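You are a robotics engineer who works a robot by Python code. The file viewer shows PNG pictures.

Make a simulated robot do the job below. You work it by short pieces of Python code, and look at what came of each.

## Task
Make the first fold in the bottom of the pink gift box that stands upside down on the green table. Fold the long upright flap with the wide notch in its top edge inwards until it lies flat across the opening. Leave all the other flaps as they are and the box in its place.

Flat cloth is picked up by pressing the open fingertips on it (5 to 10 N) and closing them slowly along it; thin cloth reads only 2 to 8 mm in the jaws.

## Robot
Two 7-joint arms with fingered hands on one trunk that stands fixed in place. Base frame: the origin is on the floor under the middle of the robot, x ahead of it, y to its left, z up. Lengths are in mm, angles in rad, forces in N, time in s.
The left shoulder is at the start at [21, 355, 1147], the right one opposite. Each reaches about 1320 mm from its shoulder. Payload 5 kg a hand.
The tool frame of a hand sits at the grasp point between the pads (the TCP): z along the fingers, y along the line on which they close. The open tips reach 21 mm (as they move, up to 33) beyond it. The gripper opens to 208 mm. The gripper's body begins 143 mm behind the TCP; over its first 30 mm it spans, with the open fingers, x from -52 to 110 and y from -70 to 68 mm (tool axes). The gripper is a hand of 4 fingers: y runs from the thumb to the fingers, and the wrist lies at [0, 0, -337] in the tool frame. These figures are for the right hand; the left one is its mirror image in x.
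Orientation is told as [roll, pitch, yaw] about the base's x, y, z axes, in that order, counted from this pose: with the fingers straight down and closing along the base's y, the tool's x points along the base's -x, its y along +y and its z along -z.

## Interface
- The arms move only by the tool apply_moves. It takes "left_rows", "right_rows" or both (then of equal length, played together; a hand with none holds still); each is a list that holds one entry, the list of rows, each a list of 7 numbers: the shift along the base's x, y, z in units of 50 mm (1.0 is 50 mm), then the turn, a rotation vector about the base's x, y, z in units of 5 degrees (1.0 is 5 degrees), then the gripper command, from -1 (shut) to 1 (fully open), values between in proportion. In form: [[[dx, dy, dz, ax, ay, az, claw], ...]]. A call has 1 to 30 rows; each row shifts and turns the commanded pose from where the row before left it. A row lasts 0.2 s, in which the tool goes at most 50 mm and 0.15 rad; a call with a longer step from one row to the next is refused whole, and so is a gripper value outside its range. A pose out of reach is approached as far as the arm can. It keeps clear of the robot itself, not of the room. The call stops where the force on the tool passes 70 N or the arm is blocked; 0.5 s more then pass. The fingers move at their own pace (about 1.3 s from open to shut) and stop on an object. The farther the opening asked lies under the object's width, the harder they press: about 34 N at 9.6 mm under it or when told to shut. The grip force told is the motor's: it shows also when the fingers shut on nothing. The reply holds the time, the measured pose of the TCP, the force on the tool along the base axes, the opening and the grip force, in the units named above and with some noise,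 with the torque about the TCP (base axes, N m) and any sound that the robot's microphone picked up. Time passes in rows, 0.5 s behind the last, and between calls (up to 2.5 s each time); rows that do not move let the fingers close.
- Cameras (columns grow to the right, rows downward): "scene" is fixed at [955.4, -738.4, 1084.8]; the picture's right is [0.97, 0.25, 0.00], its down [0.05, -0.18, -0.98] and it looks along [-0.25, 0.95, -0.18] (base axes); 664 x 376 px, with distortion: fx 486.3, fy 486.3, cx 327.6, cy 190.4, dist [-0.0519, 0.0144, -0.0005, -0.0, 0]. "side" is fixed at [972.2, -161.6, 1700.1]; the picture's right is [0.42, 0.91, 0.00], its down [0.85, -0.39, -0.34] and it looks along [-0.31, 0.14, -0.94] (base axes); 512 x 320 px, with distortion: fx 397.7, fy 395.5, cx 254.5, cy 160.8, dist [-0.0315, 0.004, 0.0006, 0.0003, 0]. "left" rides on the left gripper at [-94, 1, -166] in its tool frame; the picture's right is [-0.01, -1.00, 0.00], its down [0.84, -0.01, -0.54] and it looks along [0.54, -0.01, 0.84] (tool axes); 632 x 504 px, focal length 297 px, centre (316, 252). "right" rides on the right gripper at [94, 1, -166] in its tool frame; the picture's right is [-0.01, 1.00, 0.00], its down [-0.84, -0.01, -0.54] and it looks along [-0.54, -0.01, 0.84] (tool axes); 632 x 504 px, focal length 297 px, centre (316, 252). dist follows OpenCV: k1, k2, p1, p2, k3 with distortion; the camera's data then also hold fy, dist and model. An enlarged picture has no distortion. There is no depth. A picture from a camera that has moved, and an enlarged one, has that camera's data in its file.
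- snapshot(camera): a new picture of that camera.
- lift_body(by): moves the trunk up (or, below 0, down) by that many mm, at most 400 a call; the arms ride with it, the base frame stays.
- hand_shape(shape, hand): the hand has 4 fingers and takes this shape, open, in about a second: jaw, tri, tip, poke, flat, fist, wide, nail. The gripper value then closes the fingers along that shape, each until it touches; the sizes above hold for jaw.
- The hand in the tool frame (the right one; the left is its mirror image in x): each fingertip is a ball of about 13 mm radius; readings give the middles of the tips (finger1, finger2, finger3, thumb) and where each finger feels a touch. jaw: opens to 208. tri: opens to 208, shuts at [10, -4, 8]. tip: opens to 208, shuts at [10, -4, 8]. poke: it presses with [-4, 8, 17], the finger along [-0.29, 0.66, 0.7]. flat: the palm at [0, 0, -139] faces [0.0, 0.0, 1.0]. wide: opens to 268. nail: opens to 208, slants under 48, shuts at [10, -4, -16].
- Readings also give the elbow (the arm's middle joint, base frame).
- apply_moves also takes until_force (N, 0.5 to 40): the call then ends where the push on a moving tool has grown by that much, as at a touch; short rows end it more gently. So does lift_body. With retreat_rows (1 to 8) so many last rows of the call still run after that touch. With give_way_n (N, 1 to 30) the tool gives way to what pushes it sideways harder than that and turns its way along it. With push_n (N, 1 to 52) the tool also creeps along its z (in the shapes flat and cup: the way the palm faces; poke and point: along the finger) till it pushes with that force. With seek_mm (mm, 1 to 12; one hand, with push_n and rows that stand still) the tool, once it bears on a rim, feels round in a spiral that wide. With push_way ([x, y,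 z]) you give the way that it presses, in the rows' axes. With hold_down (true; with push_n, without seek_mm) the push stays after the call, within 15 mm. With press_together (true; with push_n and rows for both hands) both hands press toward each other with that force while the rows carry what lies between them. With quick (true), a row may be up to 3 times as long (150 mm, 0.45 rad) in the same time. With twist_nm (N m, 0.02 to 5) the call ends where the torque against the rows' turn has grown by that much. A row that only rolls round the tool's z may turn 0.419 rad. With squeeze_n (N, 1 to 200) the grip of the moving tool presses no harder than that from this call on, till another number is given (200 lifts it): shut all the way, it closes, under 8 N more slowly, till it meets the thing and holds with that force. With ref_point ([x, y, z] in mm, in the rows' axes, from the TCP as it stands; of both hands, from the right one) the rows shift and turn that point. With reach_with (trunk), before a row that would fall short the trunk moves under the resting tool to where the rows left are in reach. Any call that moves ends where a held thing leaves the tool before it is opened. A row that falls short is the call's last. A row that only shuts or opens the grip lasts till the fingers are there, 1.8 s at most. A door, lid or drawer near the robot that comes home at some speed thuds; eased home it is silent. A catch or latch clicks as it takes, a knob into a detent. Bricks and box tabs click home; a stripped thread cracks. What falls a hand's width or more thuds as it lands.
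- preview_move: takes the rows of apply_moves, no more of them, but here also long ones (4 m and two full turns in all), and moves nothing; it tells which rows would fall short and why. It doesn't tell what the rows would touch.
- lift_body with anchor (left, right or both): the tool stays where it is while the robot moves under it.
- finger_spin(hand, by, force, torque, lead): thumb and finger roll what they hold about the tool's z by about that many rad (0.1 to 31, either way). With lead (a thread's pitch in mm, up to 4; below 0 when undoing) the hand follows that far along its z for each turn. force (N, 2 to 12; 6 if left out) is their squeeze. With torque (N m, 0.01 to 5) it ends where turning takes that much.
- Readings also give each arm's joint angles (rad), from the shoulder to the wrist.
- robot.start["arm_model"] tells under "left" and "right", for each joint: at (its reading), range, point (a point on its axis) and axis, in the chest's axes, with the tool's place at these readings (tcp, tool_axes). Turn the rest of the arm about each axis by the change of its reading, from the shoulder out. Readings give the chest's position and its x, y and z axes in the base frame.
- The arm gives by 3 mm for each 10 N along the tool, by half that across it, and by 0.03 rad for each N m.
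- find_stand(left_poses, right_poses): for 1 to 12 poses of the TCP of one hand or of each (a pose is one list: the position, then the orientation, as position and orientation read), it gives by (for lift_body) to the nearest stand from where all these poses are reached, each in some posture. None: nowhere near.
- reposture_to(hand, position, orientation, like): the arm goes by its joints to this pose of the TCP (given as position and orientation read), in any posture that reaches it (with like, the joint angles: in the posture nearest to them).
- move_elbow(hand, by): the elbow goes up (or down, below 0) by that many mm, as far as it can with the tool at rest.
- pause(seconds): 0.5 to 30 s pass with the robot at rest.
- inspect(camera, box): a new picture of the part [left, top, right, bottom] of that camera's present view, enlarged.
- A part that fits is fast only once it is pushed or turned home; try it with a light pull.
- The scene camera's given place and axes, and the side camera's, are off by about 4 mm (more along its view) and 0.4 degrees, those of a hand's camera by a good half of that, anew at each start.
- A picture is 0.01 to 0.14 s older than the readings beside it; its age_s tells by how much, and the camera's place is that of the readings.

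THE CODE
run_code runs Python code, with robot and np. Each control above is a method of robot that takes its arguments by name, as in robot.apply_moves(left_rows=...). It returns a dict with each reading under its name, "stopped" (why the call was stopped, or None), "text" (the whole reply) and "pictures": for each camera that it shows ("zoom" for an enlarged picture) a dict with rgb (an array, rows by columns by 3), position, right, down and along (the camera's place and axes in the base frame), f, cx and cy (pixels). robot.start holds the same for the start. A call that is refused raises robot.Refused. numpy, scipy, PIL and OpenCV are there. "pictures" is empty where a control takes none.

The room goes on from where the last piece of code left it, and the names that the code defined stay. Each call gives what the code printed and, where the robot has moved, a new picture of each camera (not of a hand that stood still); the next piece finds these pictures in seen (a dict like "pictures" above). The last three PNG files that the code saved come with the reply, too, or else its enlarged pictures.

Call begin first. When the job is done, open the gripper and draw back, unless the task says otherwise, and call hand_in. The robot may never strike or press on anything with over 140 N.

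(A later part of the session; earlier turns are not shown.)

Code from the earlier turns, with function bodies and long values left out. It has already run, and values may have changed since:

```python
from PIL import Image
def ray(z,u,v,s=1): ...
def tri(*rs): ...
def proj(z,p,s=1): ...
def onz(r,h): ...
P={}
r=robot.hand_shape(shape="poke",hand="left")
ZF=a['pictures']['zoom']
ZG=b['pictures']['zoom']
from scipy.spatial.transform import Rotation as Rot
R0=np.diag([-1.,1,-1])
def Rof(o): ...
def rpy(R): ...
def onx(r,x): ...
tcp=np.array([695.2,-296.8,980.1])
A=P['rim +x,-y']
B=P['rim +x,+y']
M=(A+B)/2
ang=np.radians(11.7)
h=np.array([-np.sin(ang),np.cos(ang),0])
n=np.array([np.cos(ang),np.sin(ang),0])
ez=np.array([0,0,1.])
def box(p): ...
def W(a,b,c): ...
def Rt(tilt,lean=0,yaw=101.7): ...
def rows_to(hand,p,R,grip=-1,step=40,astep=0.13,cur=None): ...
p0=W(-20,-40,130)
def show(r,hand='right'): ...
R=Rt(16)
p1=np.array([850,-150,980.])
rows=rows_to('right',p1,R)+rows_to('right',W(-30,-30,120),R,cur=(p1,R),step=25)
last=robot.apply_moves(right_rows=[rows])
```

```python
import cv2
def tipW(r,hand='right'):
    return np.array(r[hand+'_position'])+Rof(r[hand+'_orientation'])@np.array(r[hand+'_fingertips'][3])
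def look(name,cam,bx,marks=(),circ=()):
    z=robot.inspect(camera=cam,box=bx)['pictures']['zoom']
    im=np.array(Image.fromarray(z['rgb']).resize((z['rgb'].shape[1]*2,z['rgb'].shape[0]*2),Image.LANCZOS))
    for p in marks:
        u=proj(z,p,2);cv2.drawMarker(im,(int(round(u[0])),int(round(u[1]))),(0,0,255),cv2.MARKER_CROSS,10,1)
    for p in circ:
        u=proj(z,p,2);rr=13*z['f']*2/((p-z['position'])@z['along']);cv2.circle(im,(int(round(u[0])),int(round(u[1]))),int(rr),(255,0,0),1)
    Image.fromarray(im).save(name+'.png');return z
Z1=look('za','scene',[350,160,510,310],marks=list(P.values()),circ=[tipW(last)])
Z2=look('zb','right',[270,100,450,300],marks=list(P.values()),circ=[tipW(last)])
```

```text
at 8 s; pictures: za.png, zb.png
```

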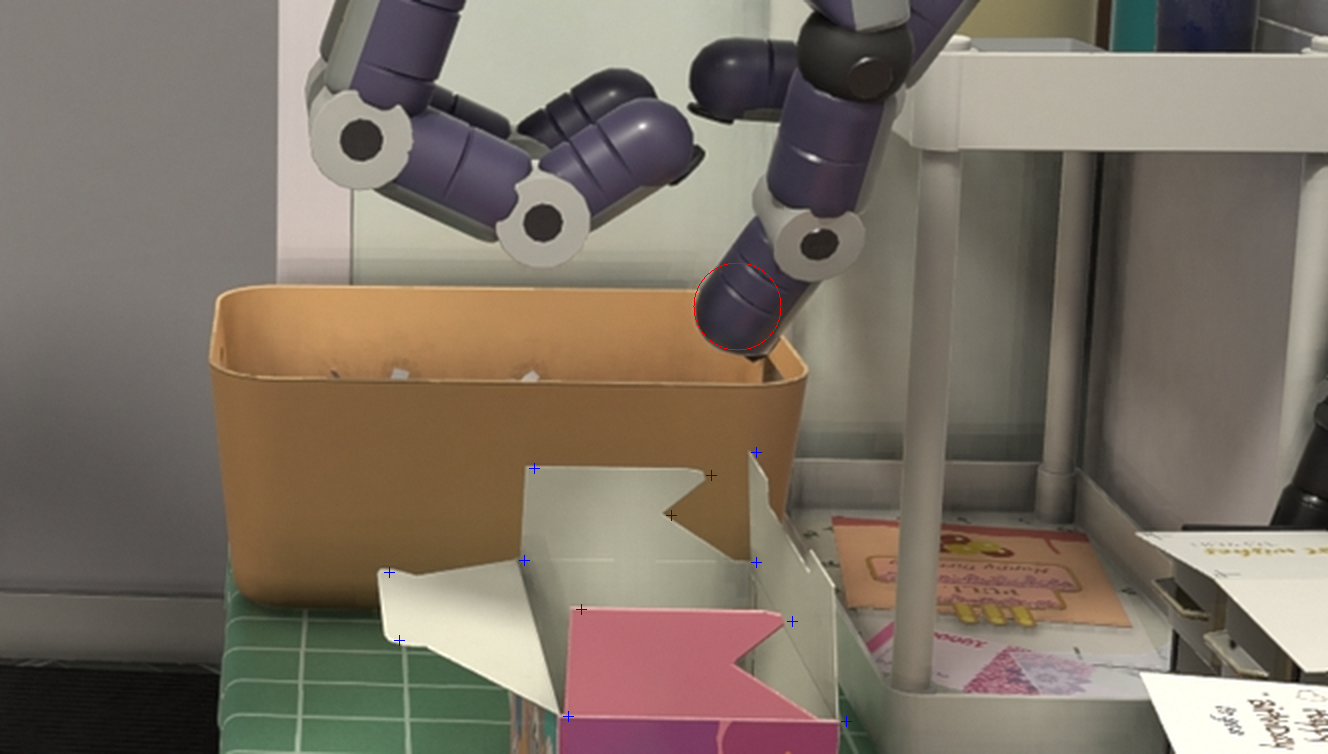

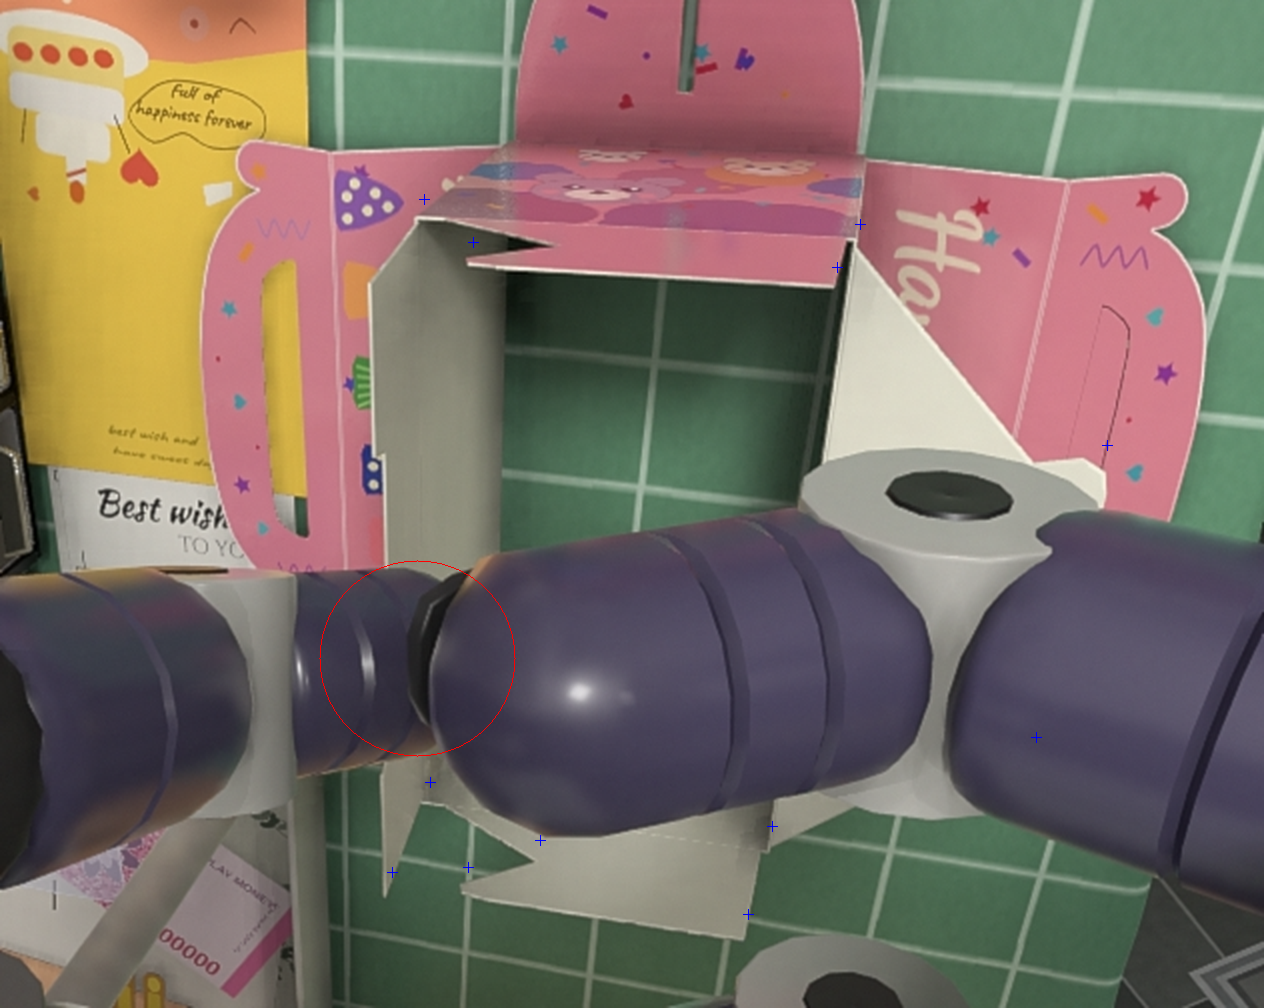

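```python
TIP=np.array([0.7,0.3,7.4])
cmd={'right':(W(-30,-30,120),Rt(16))}
def go(way,step=12,**kw):
    global last
    rows=[];cur=cmd['right']
    for (a,b,c,t) in way:
        R=Rt(t);p=W(a,b,c)-R@TIP
        rows+=rows_to('right',p,R,cur=cur,step=step,astep=0.05);cur=(p,R)
    last=robot.apply_moves(right_rows=[rows],**kw)
    cmd['right']=cur if last['stopped'] is None else (np.array(last['right_position']),Rof(last['right_orientation']))
    show(last)
go([(20,-10,90,16),(20,0,58,16)])
Z1=look('za','scene',[370,190,530,330],circ=[tipW(last)])
```

```text
stopped None | pos [989.3, 5.5, 864.2] ori [-0.278, 0.004, 1.776] F [0.3, 0.0, 0.4] tips [[29.1, 16.8, -52.1], [-28.7, 17.9, -53.4], [-29.3, -17.6, -53.1], [0.7, 0.3, 7.4]]
 tip in box frame [21.1 -1.2 57.7]
at 10 s; pictures: scene, right, side, za.png
```

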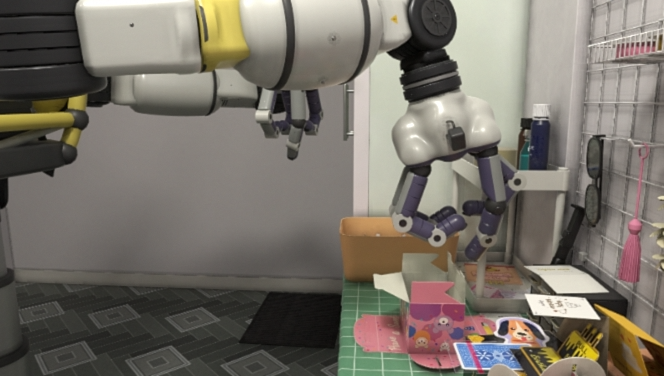

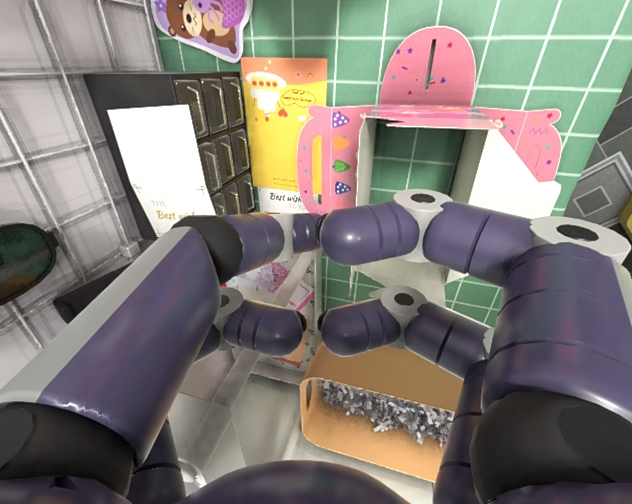

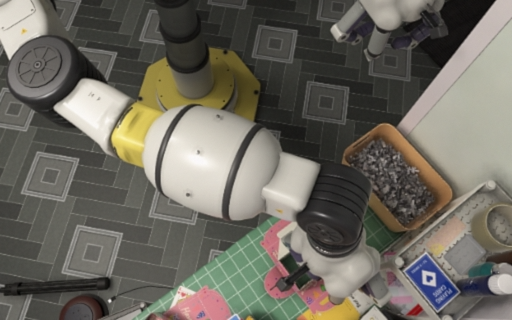

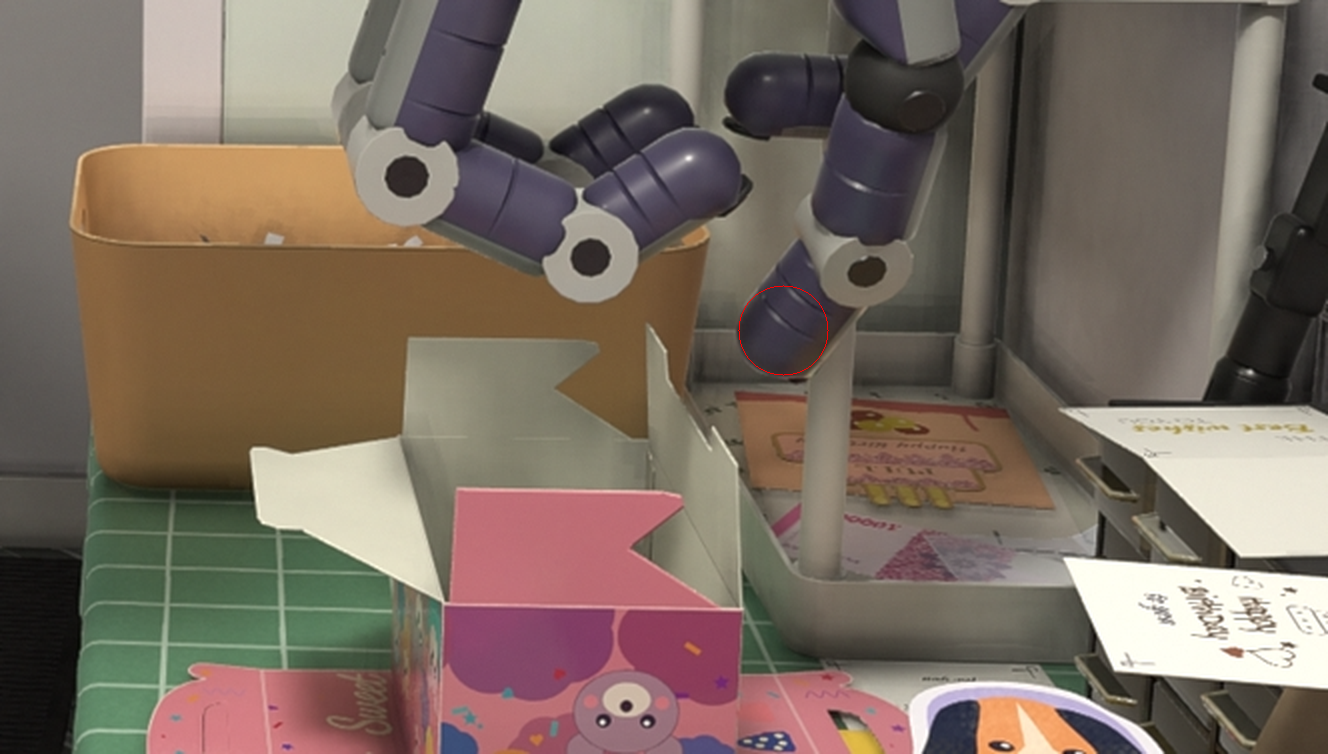

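```python
go([(17,2,32,16)],step=6)
Z0=look('za','scene',[385,235,495,365],circ=[tipW(last)])
go([(12,2,31,16),(5,2,27,16)],step=1.5)
Z1=look('zb','scene',[385,235,495,365],circ=[tipW(last)])
```

```text
stopped None | pos [985.1, 9.2, 837.8] ori [-0.282, 0.001, 1.775] F [0.5, 1.4, -0.2] tips [[29.1, 16.8, -52.1], [-28.7, 17.9, -53.4], [-29.1, -18.7, -52.7], [0.7, 0.3, 7.4]]
 tip in box frame [17.7  3.3 31.3]
stopped None | pos [974.6, 4.9, 832.6] ori [-0.282, 0.001, 1.775] F [-0.7, -0.1, 0.1] tips [[29.1, 16.8, -52.1], [-28.7, 17.9, -53.4], [-29.1, -18.7, -52.7], [0.7, 0.3, 7.4]]
 tip in box frame [ 6.6  1.3 26.1]
at 14 s; pictures: scene, right, side, za.png, zb.png
```

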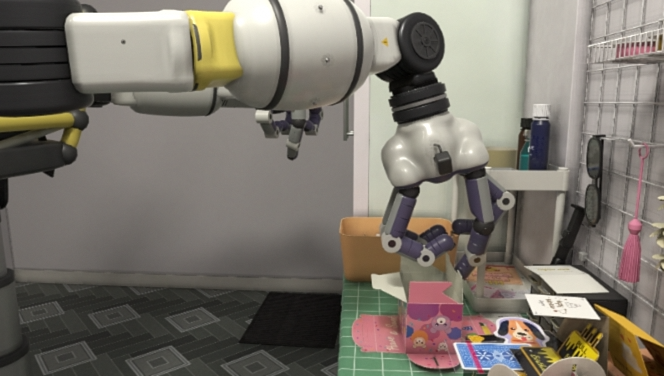

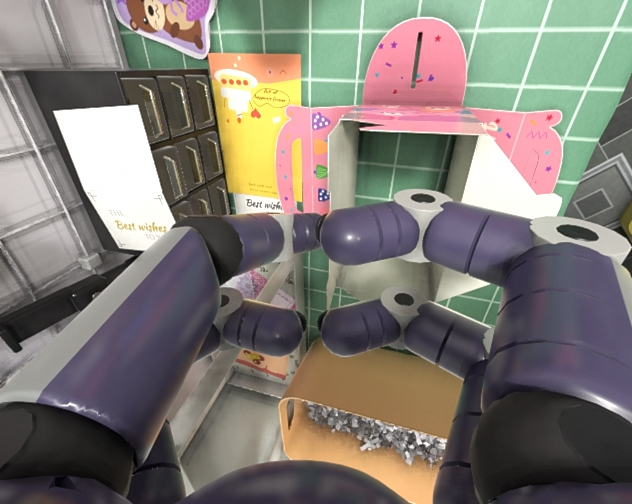

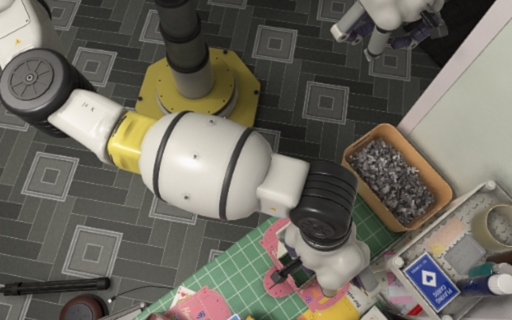

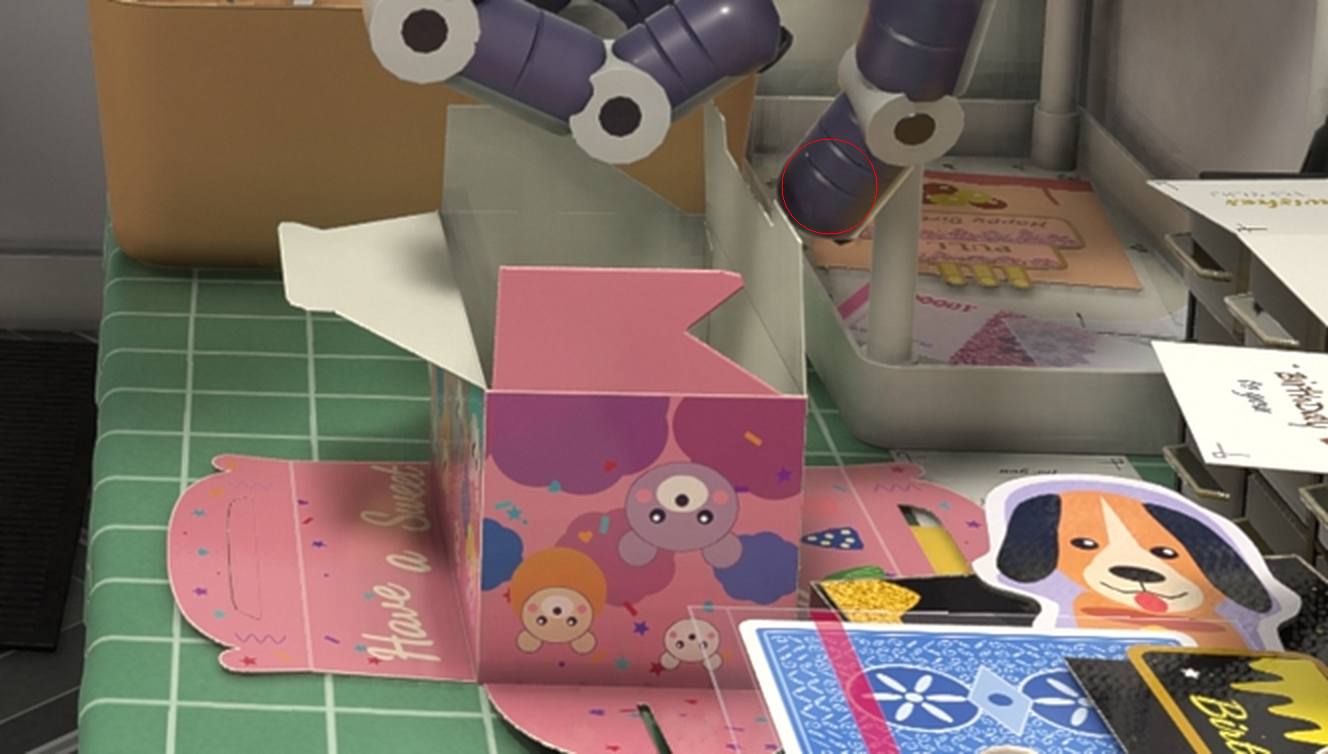

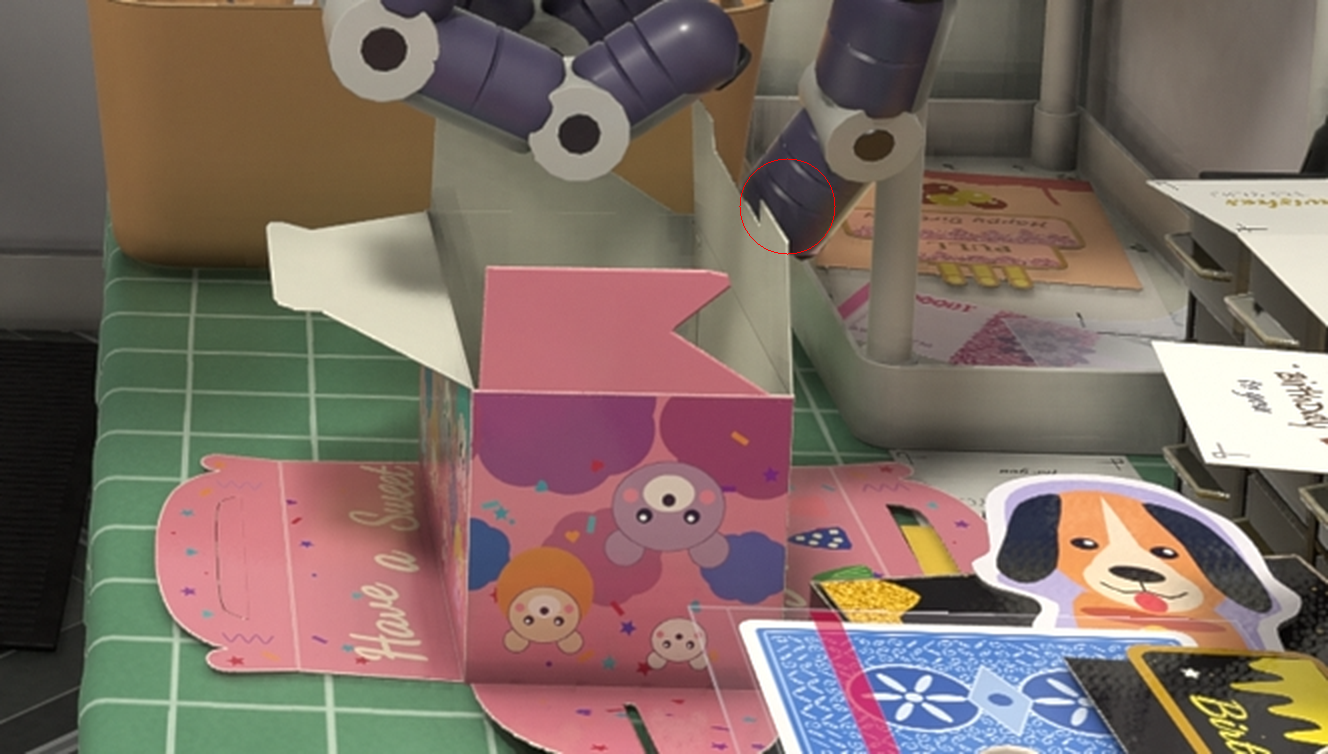

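```python
go([(17,2,32,16)],step=3)
def handpts(mirror=False):
    S=[]
    def cap(a,b,r,k=5):
        for t in np.linspace(0,1,k): S.append(np.r_[np.array(a)*(1-t)+np.array(b)*t,r])
    for x,s in ((29,1),(-29,1),(-29,-1)):
        cap((x,50*s,-142),(x,92*s,-75),18);cap((x,92*s,-75),(x,50*s,-40),17);cap((x,50*s,-40),(x,17*s,-53),15,3)
        S.append(np.r_[x,92*s,-75,22]);S.append(np.r_[x,50*s,-40,20])
    cap((29,-50,-142),(35,-62,-68),19);cap((35,-62,-68),(11,-24,-19),17);S.append(np.r_[11,-24,-19,19])
    for x in (-28,28):
        for y in (-45,0,45): S.append(np.r_[x,y,-168,32])
    cap((0,0,-200),(0,0,-290),50,4);S.append(np.r_[0,0,-337,72]);cap((60,0,-166),(94,0,-166),24,2)
    S=np.array(S)
    if mirror:S[:,0]*=-1
    return S
HR=handpts();HL=handpts(True)
Bm=np.array([n,h,ez])
def place(H,tipb,R,tip): # in box frame
    return np.c_[np.array(tipb)+(H[:,:3]-tip)@(Bm@R).T,H[:,3]]
def dbox(S,lo,hi):
    d=np.maximum(np.maximum(np.array(lo)-S[:,:3],S[:,:3]-np.array(hi)),0);return (np.linalg.norm(d,axis=1)-S[:,3]).min()
RH=np.vstack([place(HR,p,Rt(t),TIP) for p,t in (((10,2,28),16),((-15,2,25),14),((-30,2,10),10),((-32,2,-8),8))])
TIPL=np.array([0.4,-0.4,9.0])
def clear(pin,R):
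    S=place(HL,pin,R,TIPL)
    dr=(np.linalg.norm(S[:,None,:3]-RH[None,:,:3],axis=2)-S[:,None,3]-RH[None,:,3]).min()
    return dict(right=dr,table=dbox(S,(-190,-900,-400),(300,400,-79)),box=dbox(S,(-82,-65,-79),(0,65,33)),tongue=dbox(S,(-130,-45,0),(-80,45,10)),bin=dbox(S,(-190,185,-79),(45,330,30)))
def RL(head,tilt,spin):
    d=Rot.from_euler('z',head,degrees=True).apply(n); ax=np.cross(d,ez)
    return Rot.from_rotvec(ax*np.radians(tilt)).as_matrix()@Rot.from_euler('z',11.7+head+spin,degrees=True).as_matrix()@R0
res=[]
for pn in (-125,-135):
  for head in (0,-15,-30,-45,-60):
    for tilt in (30,40,50,60):
        for spin in range(-180,180,30):
            c=clear((pn,5,-66),RL(head,tilt,spin)); 
            res.append((min(c['right']-15,c['table']+8,c['box'],c['tongue'],c['bin']-10),pn,head,tilt,spin,{k:round(v) for k,v in c.items()}))
res.sort(key=lambda x:-x[0])
for x in res[:25]:print(x)
print(RL(0,45,0).round(2).tolist())
```

```text
stopped None | pos [985.3, 8.8, 838.4] ori [-0.276, -0.001, 1.776] F [-0.5, -0.7, -0.1] tips [[29.1, 16.8, -52.1], [-28.7, 17.9, -53.4], [-29.1, -18.7, -52.7], [0.7, 0.3, 7.4]]
 tip in box frame [17.8  2.9 31.9]
(np.float64(8.469047851513942), -135, 0, 50, 0, {'right': 28, 'table': 3, 'box': 48, 'tongue': 8, 'bin': 66})
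(np.float64(7.241939718798431), -135, 0, 50, -180, {'right': 35, 'table': 2, 'box': 52, 'tongue': 7, 'bin': 66})
(np.float64(5.889754613617519), -135, -15, 60, -180, {'right': 42, 'table': -2, 'box': 47, 'tongue': 10, 'bin': 54})
(np.float64(4.3014540564481365), -135, -30, 60, -180, {'right': 34, 'table': -2, 'box': 33, 'tongue': 4, 'bin': 49})
(np.float64(3.3958096332932683), -135, -45, 50, -150, {'right': 18, 'table': -5, 'box': 20, 'tongue': 3, 'bin': 20})
(np.float64(1.4827443938051168), -125, -30, 60, -180, {'right': 28, 'table': -5, 'box': 23, 'tongue': 1, 'bin': 49})
(np.float64(1.26888962922283), -135, -45, 60, -180, {'right': 25, 'table': -2, 'box': 18, 'tongue': 1, 'bin': 12})
(np.float64(0.9252901092491825), -135, -15, 50, -180, {'right': 33, 'table': 3, 'box': 39, 'tongue': 1, 'bin': 58})
(np.float64(0.9218126798534634), -125, 0, 50, 0, {'right': 23, 'table': 3, 'box': 38, 'tongue': 1, 'bin': 66})
(np.float64(0.849380660085032), -135, 0, 60, 0, {'right': 41, 'table': -7, 'box': 53, 'tongue': 18, 'bin': 66})
(np.float64(0.7316734517650758), -125, -30, 60, 0, {'right': 27, 'table': -7, 'box': 22, 'tongue': 1, 'bin': 34})
(np.float64(0.7316734517650758), -135, -30, 60, 0, {'right': 33, 'table': -7, 'box': 32, 'tongue': 4, 'bin': 34})
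(np.float64(0.7316734517650616), -125, 0, 60, 0, {'right': 35, 'table': -7, 'box': 43, 'tongue': 10, 'bin': 66})
(np.float64(0.7316734517650616), -125, -15, 60, 0, {'right': 36, 'table': -7, 'box': 37, 'tongue': 4, 'bin': 46})
(np.float64(0.7316734517650616), -135, -15, 60, 0, {'right': 41, 'table': -7, 'box': 47, 'tongue': 9, 'bin': 46})
(np.float64(0.6195050793509118), -135, -15, 50, 0, {'right': 32, 'table': 3, 'box': 38, 'tongue': 1, 'bin': 47})
(np.float64(0.5599417979627841), -135, -45, 60, 0, {'right': 24, 'table': -7, 'box': 17, 'tongue': 1, 'bin': 11})
(np.float64(0.4653741251544705), -125, -15, 60, -180, {'right': 36, 'table': -8, 'box': 37, 'tongue': 4, 'bin': 54})
(np.float64(0.2267434318812409), -135, 0, 60, -180, {'right': 43, 'table': -8, 'box': 61, 'tongue': 17, 'bin': 66})
(np.float64(0.0759824535953939), -135, 0, 60, 150, {'right': 15, 'table': -7, 'box': 51, 'tongue': 3, 'bin': 91})
(np.float64(0.03885312873751445), -125, 0, 60, -180, {'right': 40, 'table': -8, 'box': 51, 'tongue': 9, 'bin': 66})
(np.float64(-0.6070415454250693), -135, 0, 40, 0, {'right': 14, 'table': 12, 'box': 42, 'tongue': 0, 'bin': 66})
(np.float64(-0.7397272481879966), -135, 0, 60, -30, {'right': 14, 'table': -8, 'box': 50, 'tongue': 2, 'bin': 64})
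(np.float64(-1.050745710536539), -125, 0, 50, -180, {'right': 32, 'table': 2, 'box': 42, 'tongue': -1, 'bin': 66})
(np.float64(-2.125468108779417), -125, -15, 50, -180, {'right': 27, 'table': 2, 'box': 29, 'tongue': -2, 'bin': 58})
[[-0.69, -0.2, 0.69], [-0.14, 0.98, 0.14], [-0.71, -0.0, -0.71]]
at 15 s; pictures: scene, right, side
```

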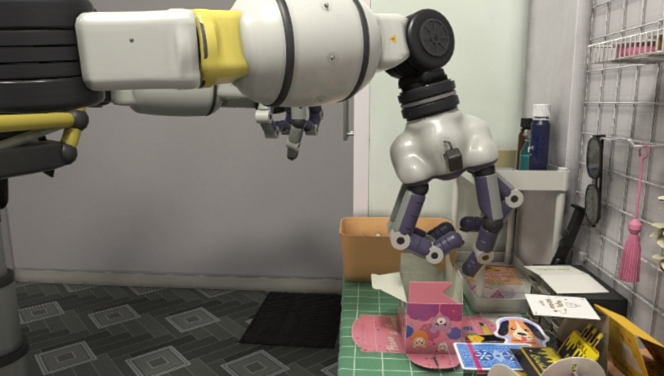

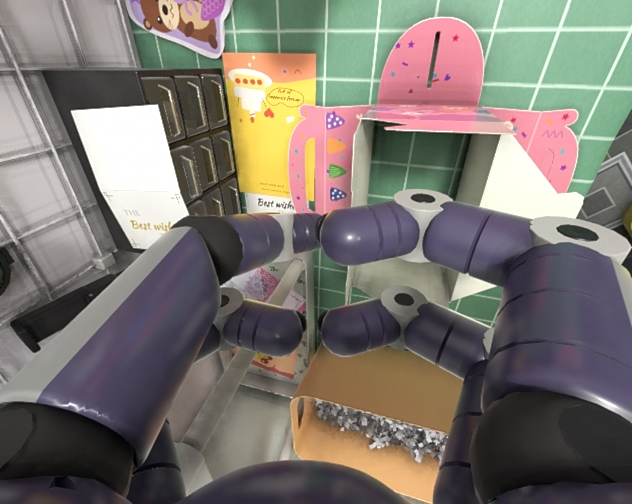

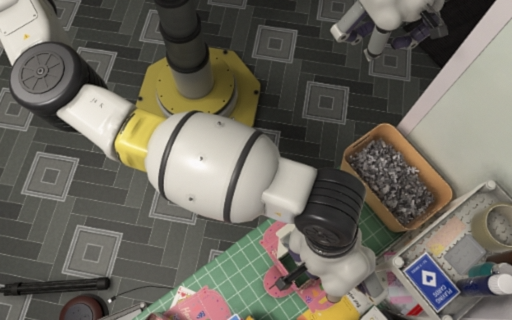

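```python
RLp=RL(0,50,0)
for p in ((-200,3,-10),(-160,3,-45),(-137,3,-58),(-137,3,-66)):
    print(p,{k:round(v) for k,v in clear(p,RLp).items()})
pl=lambda a,b,c:W(a,b,c)-RLp@TIPL
q0=np.array([660,130,900.]);Rm=RL(0,30,0)
q1=pl(-215,3,0)
rows=rows_to('left',q0,Rm,step=30)+rows_to('left',q1,RLp,cur=(q0,Rm),step=30)
more=rows_to('left',pl(-160,3,-45),RLp,cur=(q1,RLp))+rows_to('left',pl(-137,3,-68),RLp,cur=(pl(-160,3,-45),RLp))
pv=robot.preview_move(left_rows=[rows+more])['text'];print(len(rows),pv)
if pv.startswith('every row'):
    last=robot.apply_moves(left_rows=[rows]);show(last,'left');show(last);print(last['left_elbow'],last['left_joint angles'],last['chest position'])
```

```text
(-200, 3, -10) {'right': 47, 'table': 80, 'box': 113, 'tongue': 65, 'bin': 90}
(-160, 3, -45) {'right': 30, 'table': 31, 'box': 73, 'tongue': 29, 'bin': 69}
(-137, 3, -58) {'right': 25, 'table': 11, 'box': 50, 'tongue': 7, 'bin': 68}
(-137, 3, -66) {'right': 30, 'table': 3, 'box': 50, 'tongue': 10, 'bin': 68}
15 every row is in reach
left fingertips at the last pose, as now bent (base frame): [[803.0, -10.0, 796.0], [767.0, -19.0, 751.0], [774.0, -53.0, 751.0], [835.0, -22.0, 734.0]]
stopped None | pos [752.7, -39.9, 807.6] ori [0.003, -0.875, 0.206] F [-0.8, 0.3, -0.6] tips [[-29.1, 17.9, -52.7], [29.2, 16.8, -53.2], [29.0, -18.0, -53.2], [0.4, -0.4, 9.0]]
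 tip in box frame [-214.9    2.7    2.2]
stopped None | pos [984.9, 7.7, 838.9] ori [-0.279, 0.002, 1.774] F [0.1, 0.4, -0.5] tips [[29.1, 16.8, -52.1], [-28.7, 17.9, -53.4], [-29.1, -18.7, -52.7], [0.7, 0.3, 7.4]]
 tip in box frame [17.2  1.9 32.4]
[533.1, 362.3, 1128.5] [1.562, 0.087, -1.806, 1.801, -2.443, 1.691, 0.407] [0.8, 0.4, 1145.2]
at 19 s; pictures: scene, left, side
```

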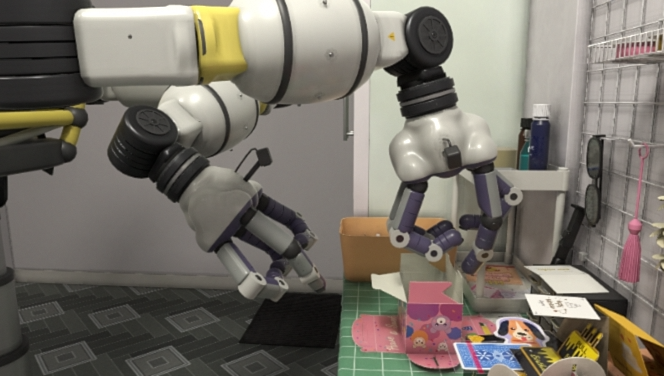

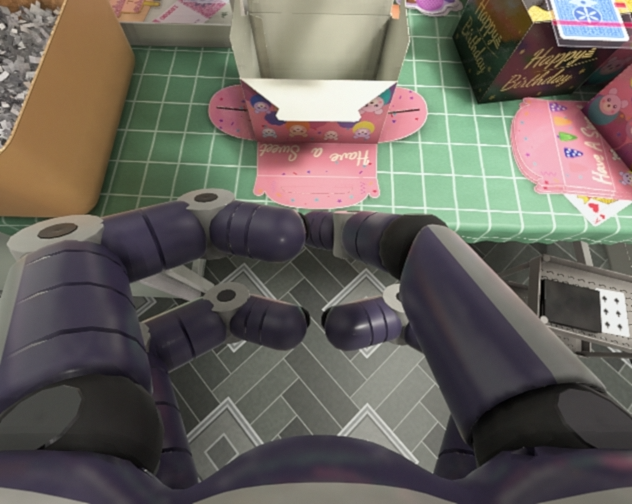

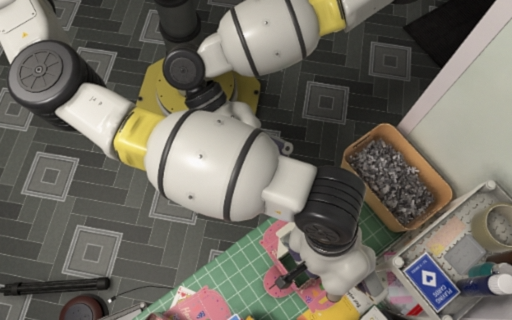

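```python
q2=pl(-170,3,-42);q3=pl(-141,3,-56)
rows=rows_to('left',q2,RLp,cur=(q1,RLp),step=12)+rows_to('left',q3,RLp,cur=(q2,RLp),step=5)
last=robot.apply_moves(left_rows=[rows],until_force=4);show(last,'left');print(last['left_elbow'])
Z1=look('za','scene',[300,235,480,376],circ=[tipW(last,'left')])
```

```text
stopped None | pos [825.5, -24.9, 751.9] ori [0.001, -0.87, 0.206] F [0.3, -0.1, 0.2] tips [[-29.1, 17.9, -52.7], [29.2, 16.8, -53.2], [29.0, -18.0, -53.2], [0.4, -0.4, 9.0]]
 tip in box frame [-140.6    2.6  -53.5]
[528.0, 371.7, 1104.9]
at 23 s; pictures: scene, left, side, za.png
```

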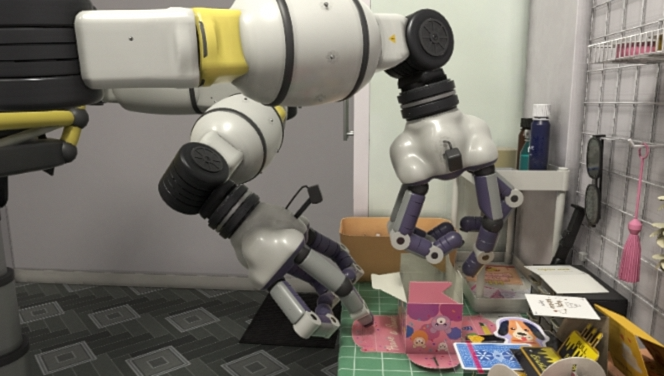

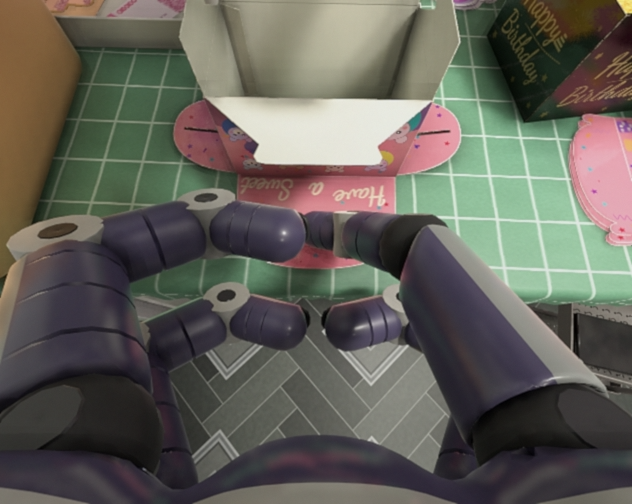

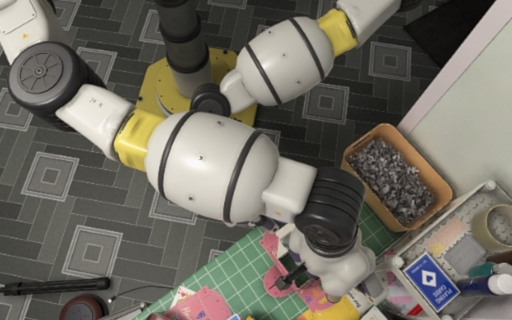

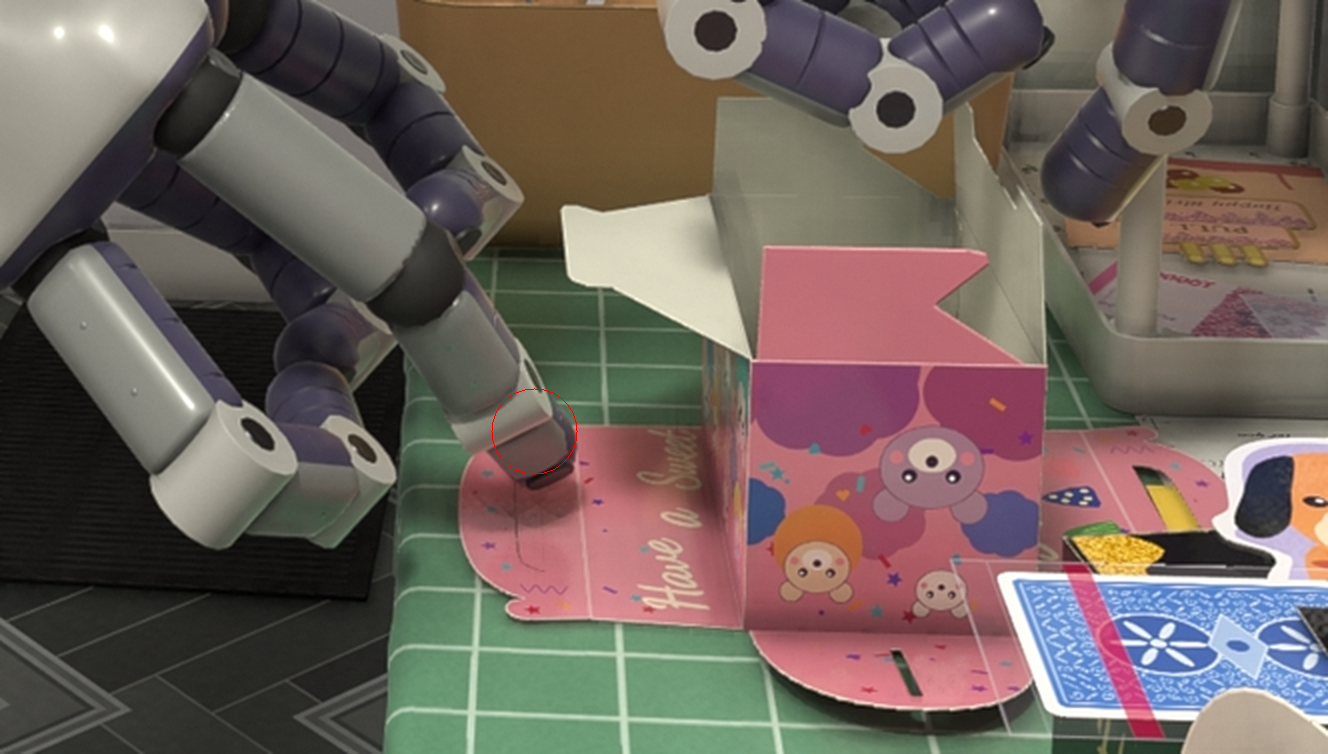

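```python
q4=pl(-134,3,-57);q5=pl(-134,3,-72)
rows=rows_to('left',q4,RLp,cur=(q3,RLp),step=3)+rows_to('left',q5,RLp,cur=(q4,RLp),step=1)
last=robot.apply_moves(left_rows=[rows],until_force=2.5);show(last,'left')
last=robot.apply_moves(left_rows=[[[0,0,0,0,0,0,-1]]*6],push_n=6,push_way=[0,0,-1],hold_down=True);show(last,'left');print(last['text'])
Z1=look('za','scene',[300,235,480,376],circ=[tipW(last,'left')])
```

```text
stopped stopped in row 14 (left hand): the force on the tool changed by as much as was asked; the commanded pose now lies on the row's line, as far along as the tool got | pos [830.9, -24.7, 742.6] ori [0.001, -0.873, 0.207] F [-0.7, -0.1, 0.9] tips [[-29.1, 17.9, -52.7], [29.2, 16.8, -53.2], [29.0, -18.0, -53.2], [0.4, -0.4, 9.0]]
 tip in box frame [-135.3    1.7  -62.8]
stopped None | pos [831.3, -24.9, 742.2] ori [-0.003, -0.875, 0.209] F [-0.5, -1.7, 7.6] tips [[-29.1, 17.9, -52.7], [29.2, 16.8, -53.2], [29.0, -18.0, -53.2], [0.3, 1.0, 8.6]]
 tip in box frame [-135.2    2.8  -62.9]
clock: 27.9
left_position: [831.3, -24.9, 742.2]
left_orientation: [-0.003, -0.875, 0.209]
left_contact_force: [-0.5, -1.7, 7.6]
left_mean force: [-0.08, -1.24, 5.17]
left_still pressing with: 6
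left_ft_torque: [-0.05, -0.01, -0.03]
left_finger_gap: 0.0
left_finger_force: 0.2
left_shape: poke
left_fingertips: [[-29.1, 17.9, -52.7], [29.2, 16.8, -53.2], [29.0, -18.0, -53.2], [0.3, 1.0, 8.6]]
left_touch: [-, -, -, [12.0, 1.9, 20.1]]
left_joint angles: [1.501, 0.101, -1.862, 1.621, -2.519, 1.515, 0.34]
left_elbow: [528.6, 369.3, 1096.0]
right_position: [985.2, 7.0, 838.5]
right_orientation: [-0.28, 0.001, 1.775]
right_contact_force: [-0.1, -0.9, 0.0]
right_mean force: [-0.01, 0.07, -0.07]
right_ft_torque: [0.01, 0.01, -0.02]
right_finger_gap: 0.1
right_finger_force: 0.1
right_shape: poke
right_fingertips: [[29.1, 16.8, -52.1], [-28.7, 17.9, -53.4], [-29.1, -18.7, -52.7], [0.7, 0.3, 7.4]]
right_joint angles: [1.55, -0.017, -1.457, 0.75, 1.319, -1.395, -2.573]
right_elbow: [530.9, -309.1, 1140.0]
left joints allow a turn about the tool's z of: [3.142, -2.967]
trunk travel left (down, up): [-524.0, 97.0]
chest position: [0.3, 0.4, 1145.1]
chest axes: [[1.0, -0.0001, -0.0026], [0.0001, 1.0, 0.0], [0.0026, 0.0, 1.0]]
at 28 s; pictures: scene, left, side, za.png
```

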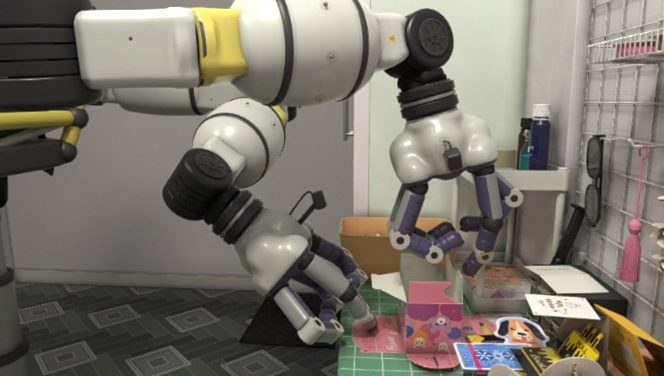

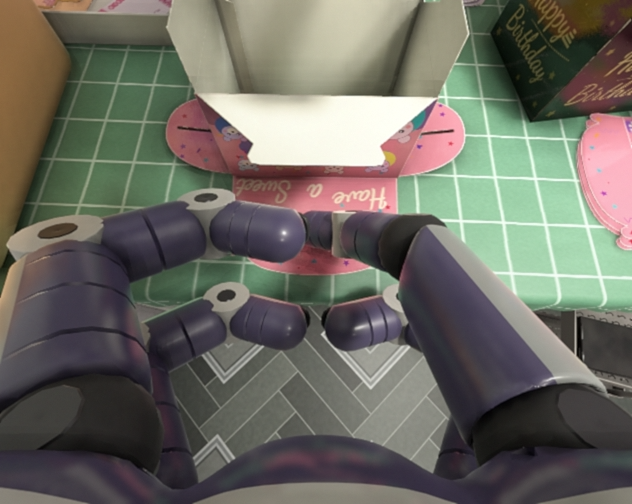

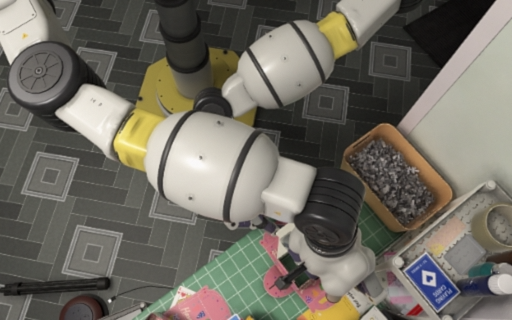

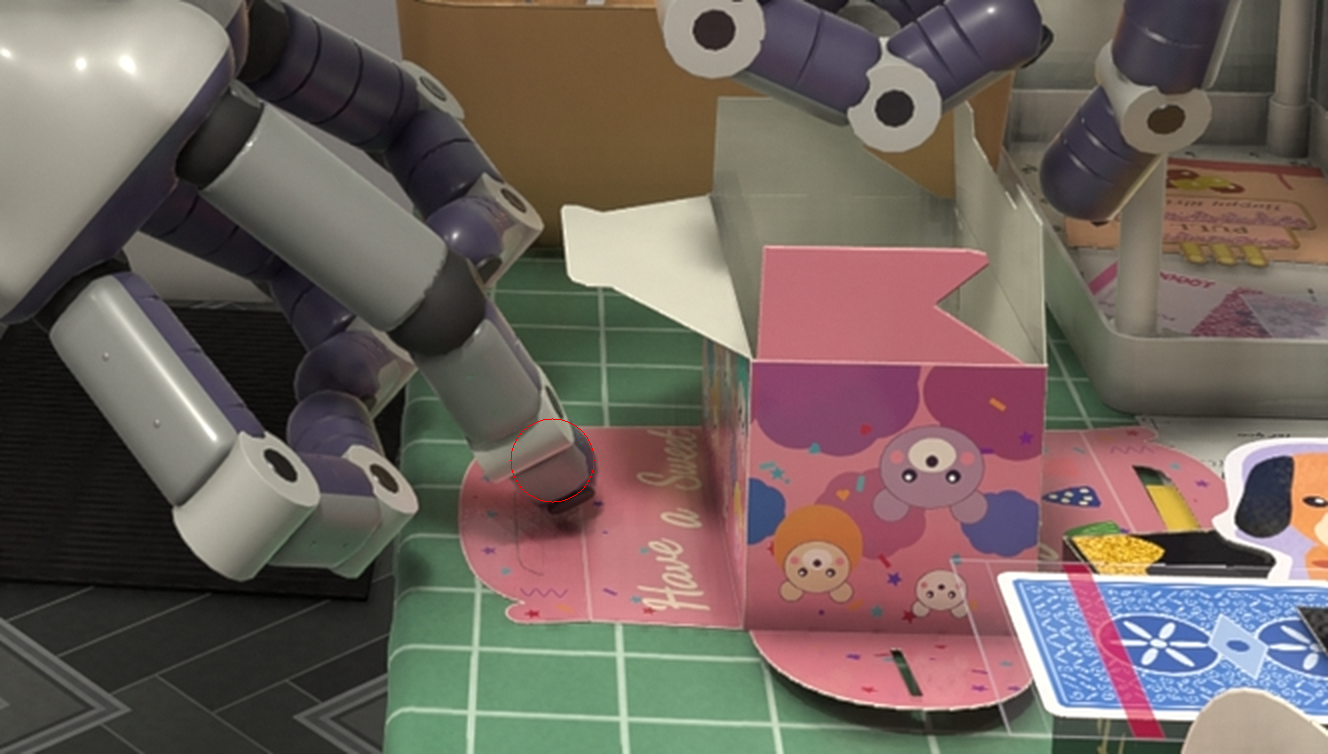

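```python
BX=[345,235,490,372]
go([(9,2,32,16)],step=3)
go([(-1,2,28,16)],step=1.2)
print(last['left_contact_force'],last.get('left_still pressing with'),last.get('right_touch'))
Z1=look('za','scene',BX,circ=[tipW(last)])
```

```text
stopped None | pos [977.7, 5.4, 837.3] ori [-0.282, 0.001, 1.775] F [0.5, -0.7, -0.7] tips [[29.1, 16.8, -52.1], [-28.7, 17.9, -53.4], [-29.1, -18.7, -52.7], [0.7, 0.3, 7.4]]
 tip in box frame [ 9.7  1.1 30.8]
stopped None | pos [968.2, 4.0, 834.4] ori [-0.28, 0.001, 1.775] F [-0.1, -0.4, -0.1] tips [[29.1, 16.8, -52.1], [-28.7, 17.9, -53.4], [-29.1, -18.7, -52.7], [0.7, 0.3, 7.4]]
 tip in box frame [ 0.1  1.7 27.9]
[-0.6, 2.0, 6.3] 6 None
at 31 s; pictures: scene, right, side, za.png
```

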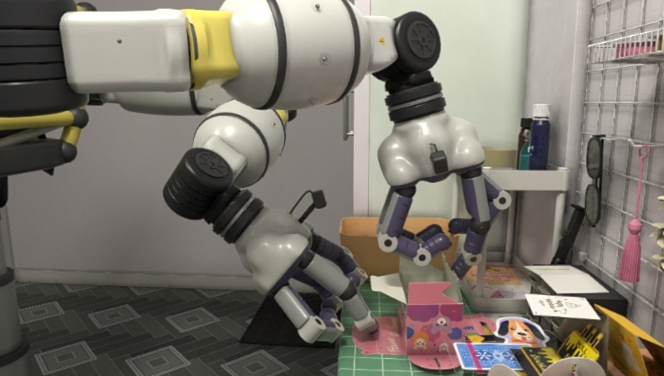

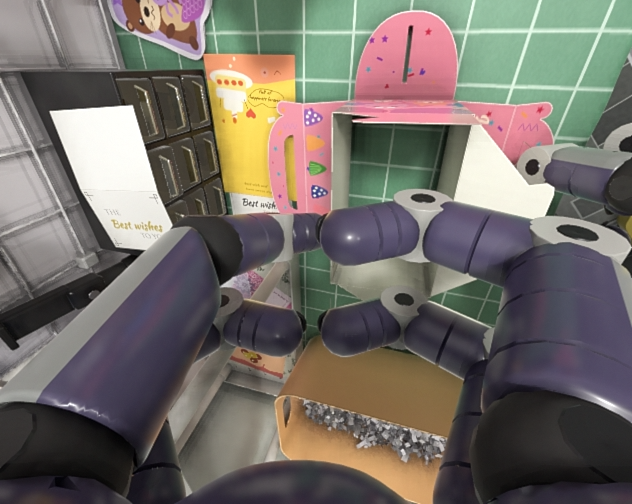

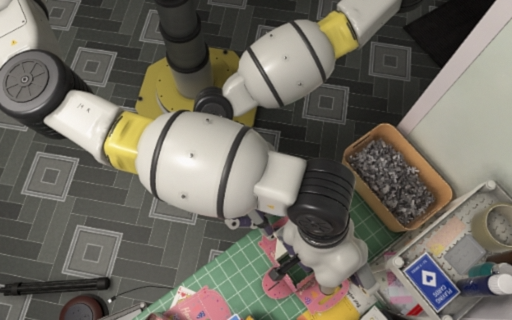

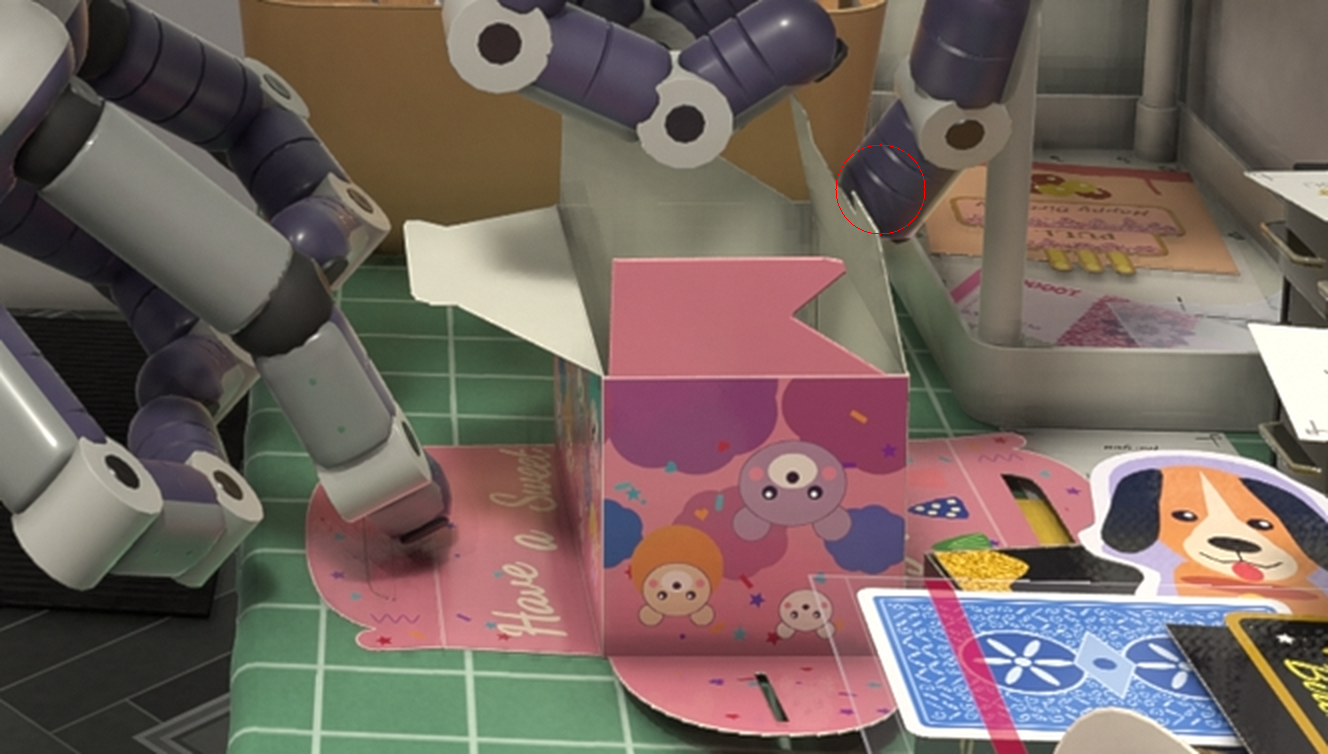

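```python
go([(-2,2,24,16),(-5,2,21,16)],step=1.2)
print(last['left_contact_force'],last.get('left_still pressing with'),last.get('right_touch'))
Z1=look('za','scene',BX,circ=[tipW(last)])
```

```text
stopped None | pos [964.0, 1.9, 827.9] ori [-0.28, 0.001, 1.775] F [-0.4, 0.8, 0.0] tips [[29.1, 16.8, -52.1], [-28.7, 17.9, -53.4], [-29.1, -18.7, -52.7], [0.7, 0.3, 7.4]]
 tip in box frame [-4.4  0.5 21.4]
[0.6, 0.4, 6.5] 6 [None, None, None, [0.0, 11.9, 12.0]]
at 33 s; pictures: scene, right, side, za.png
```

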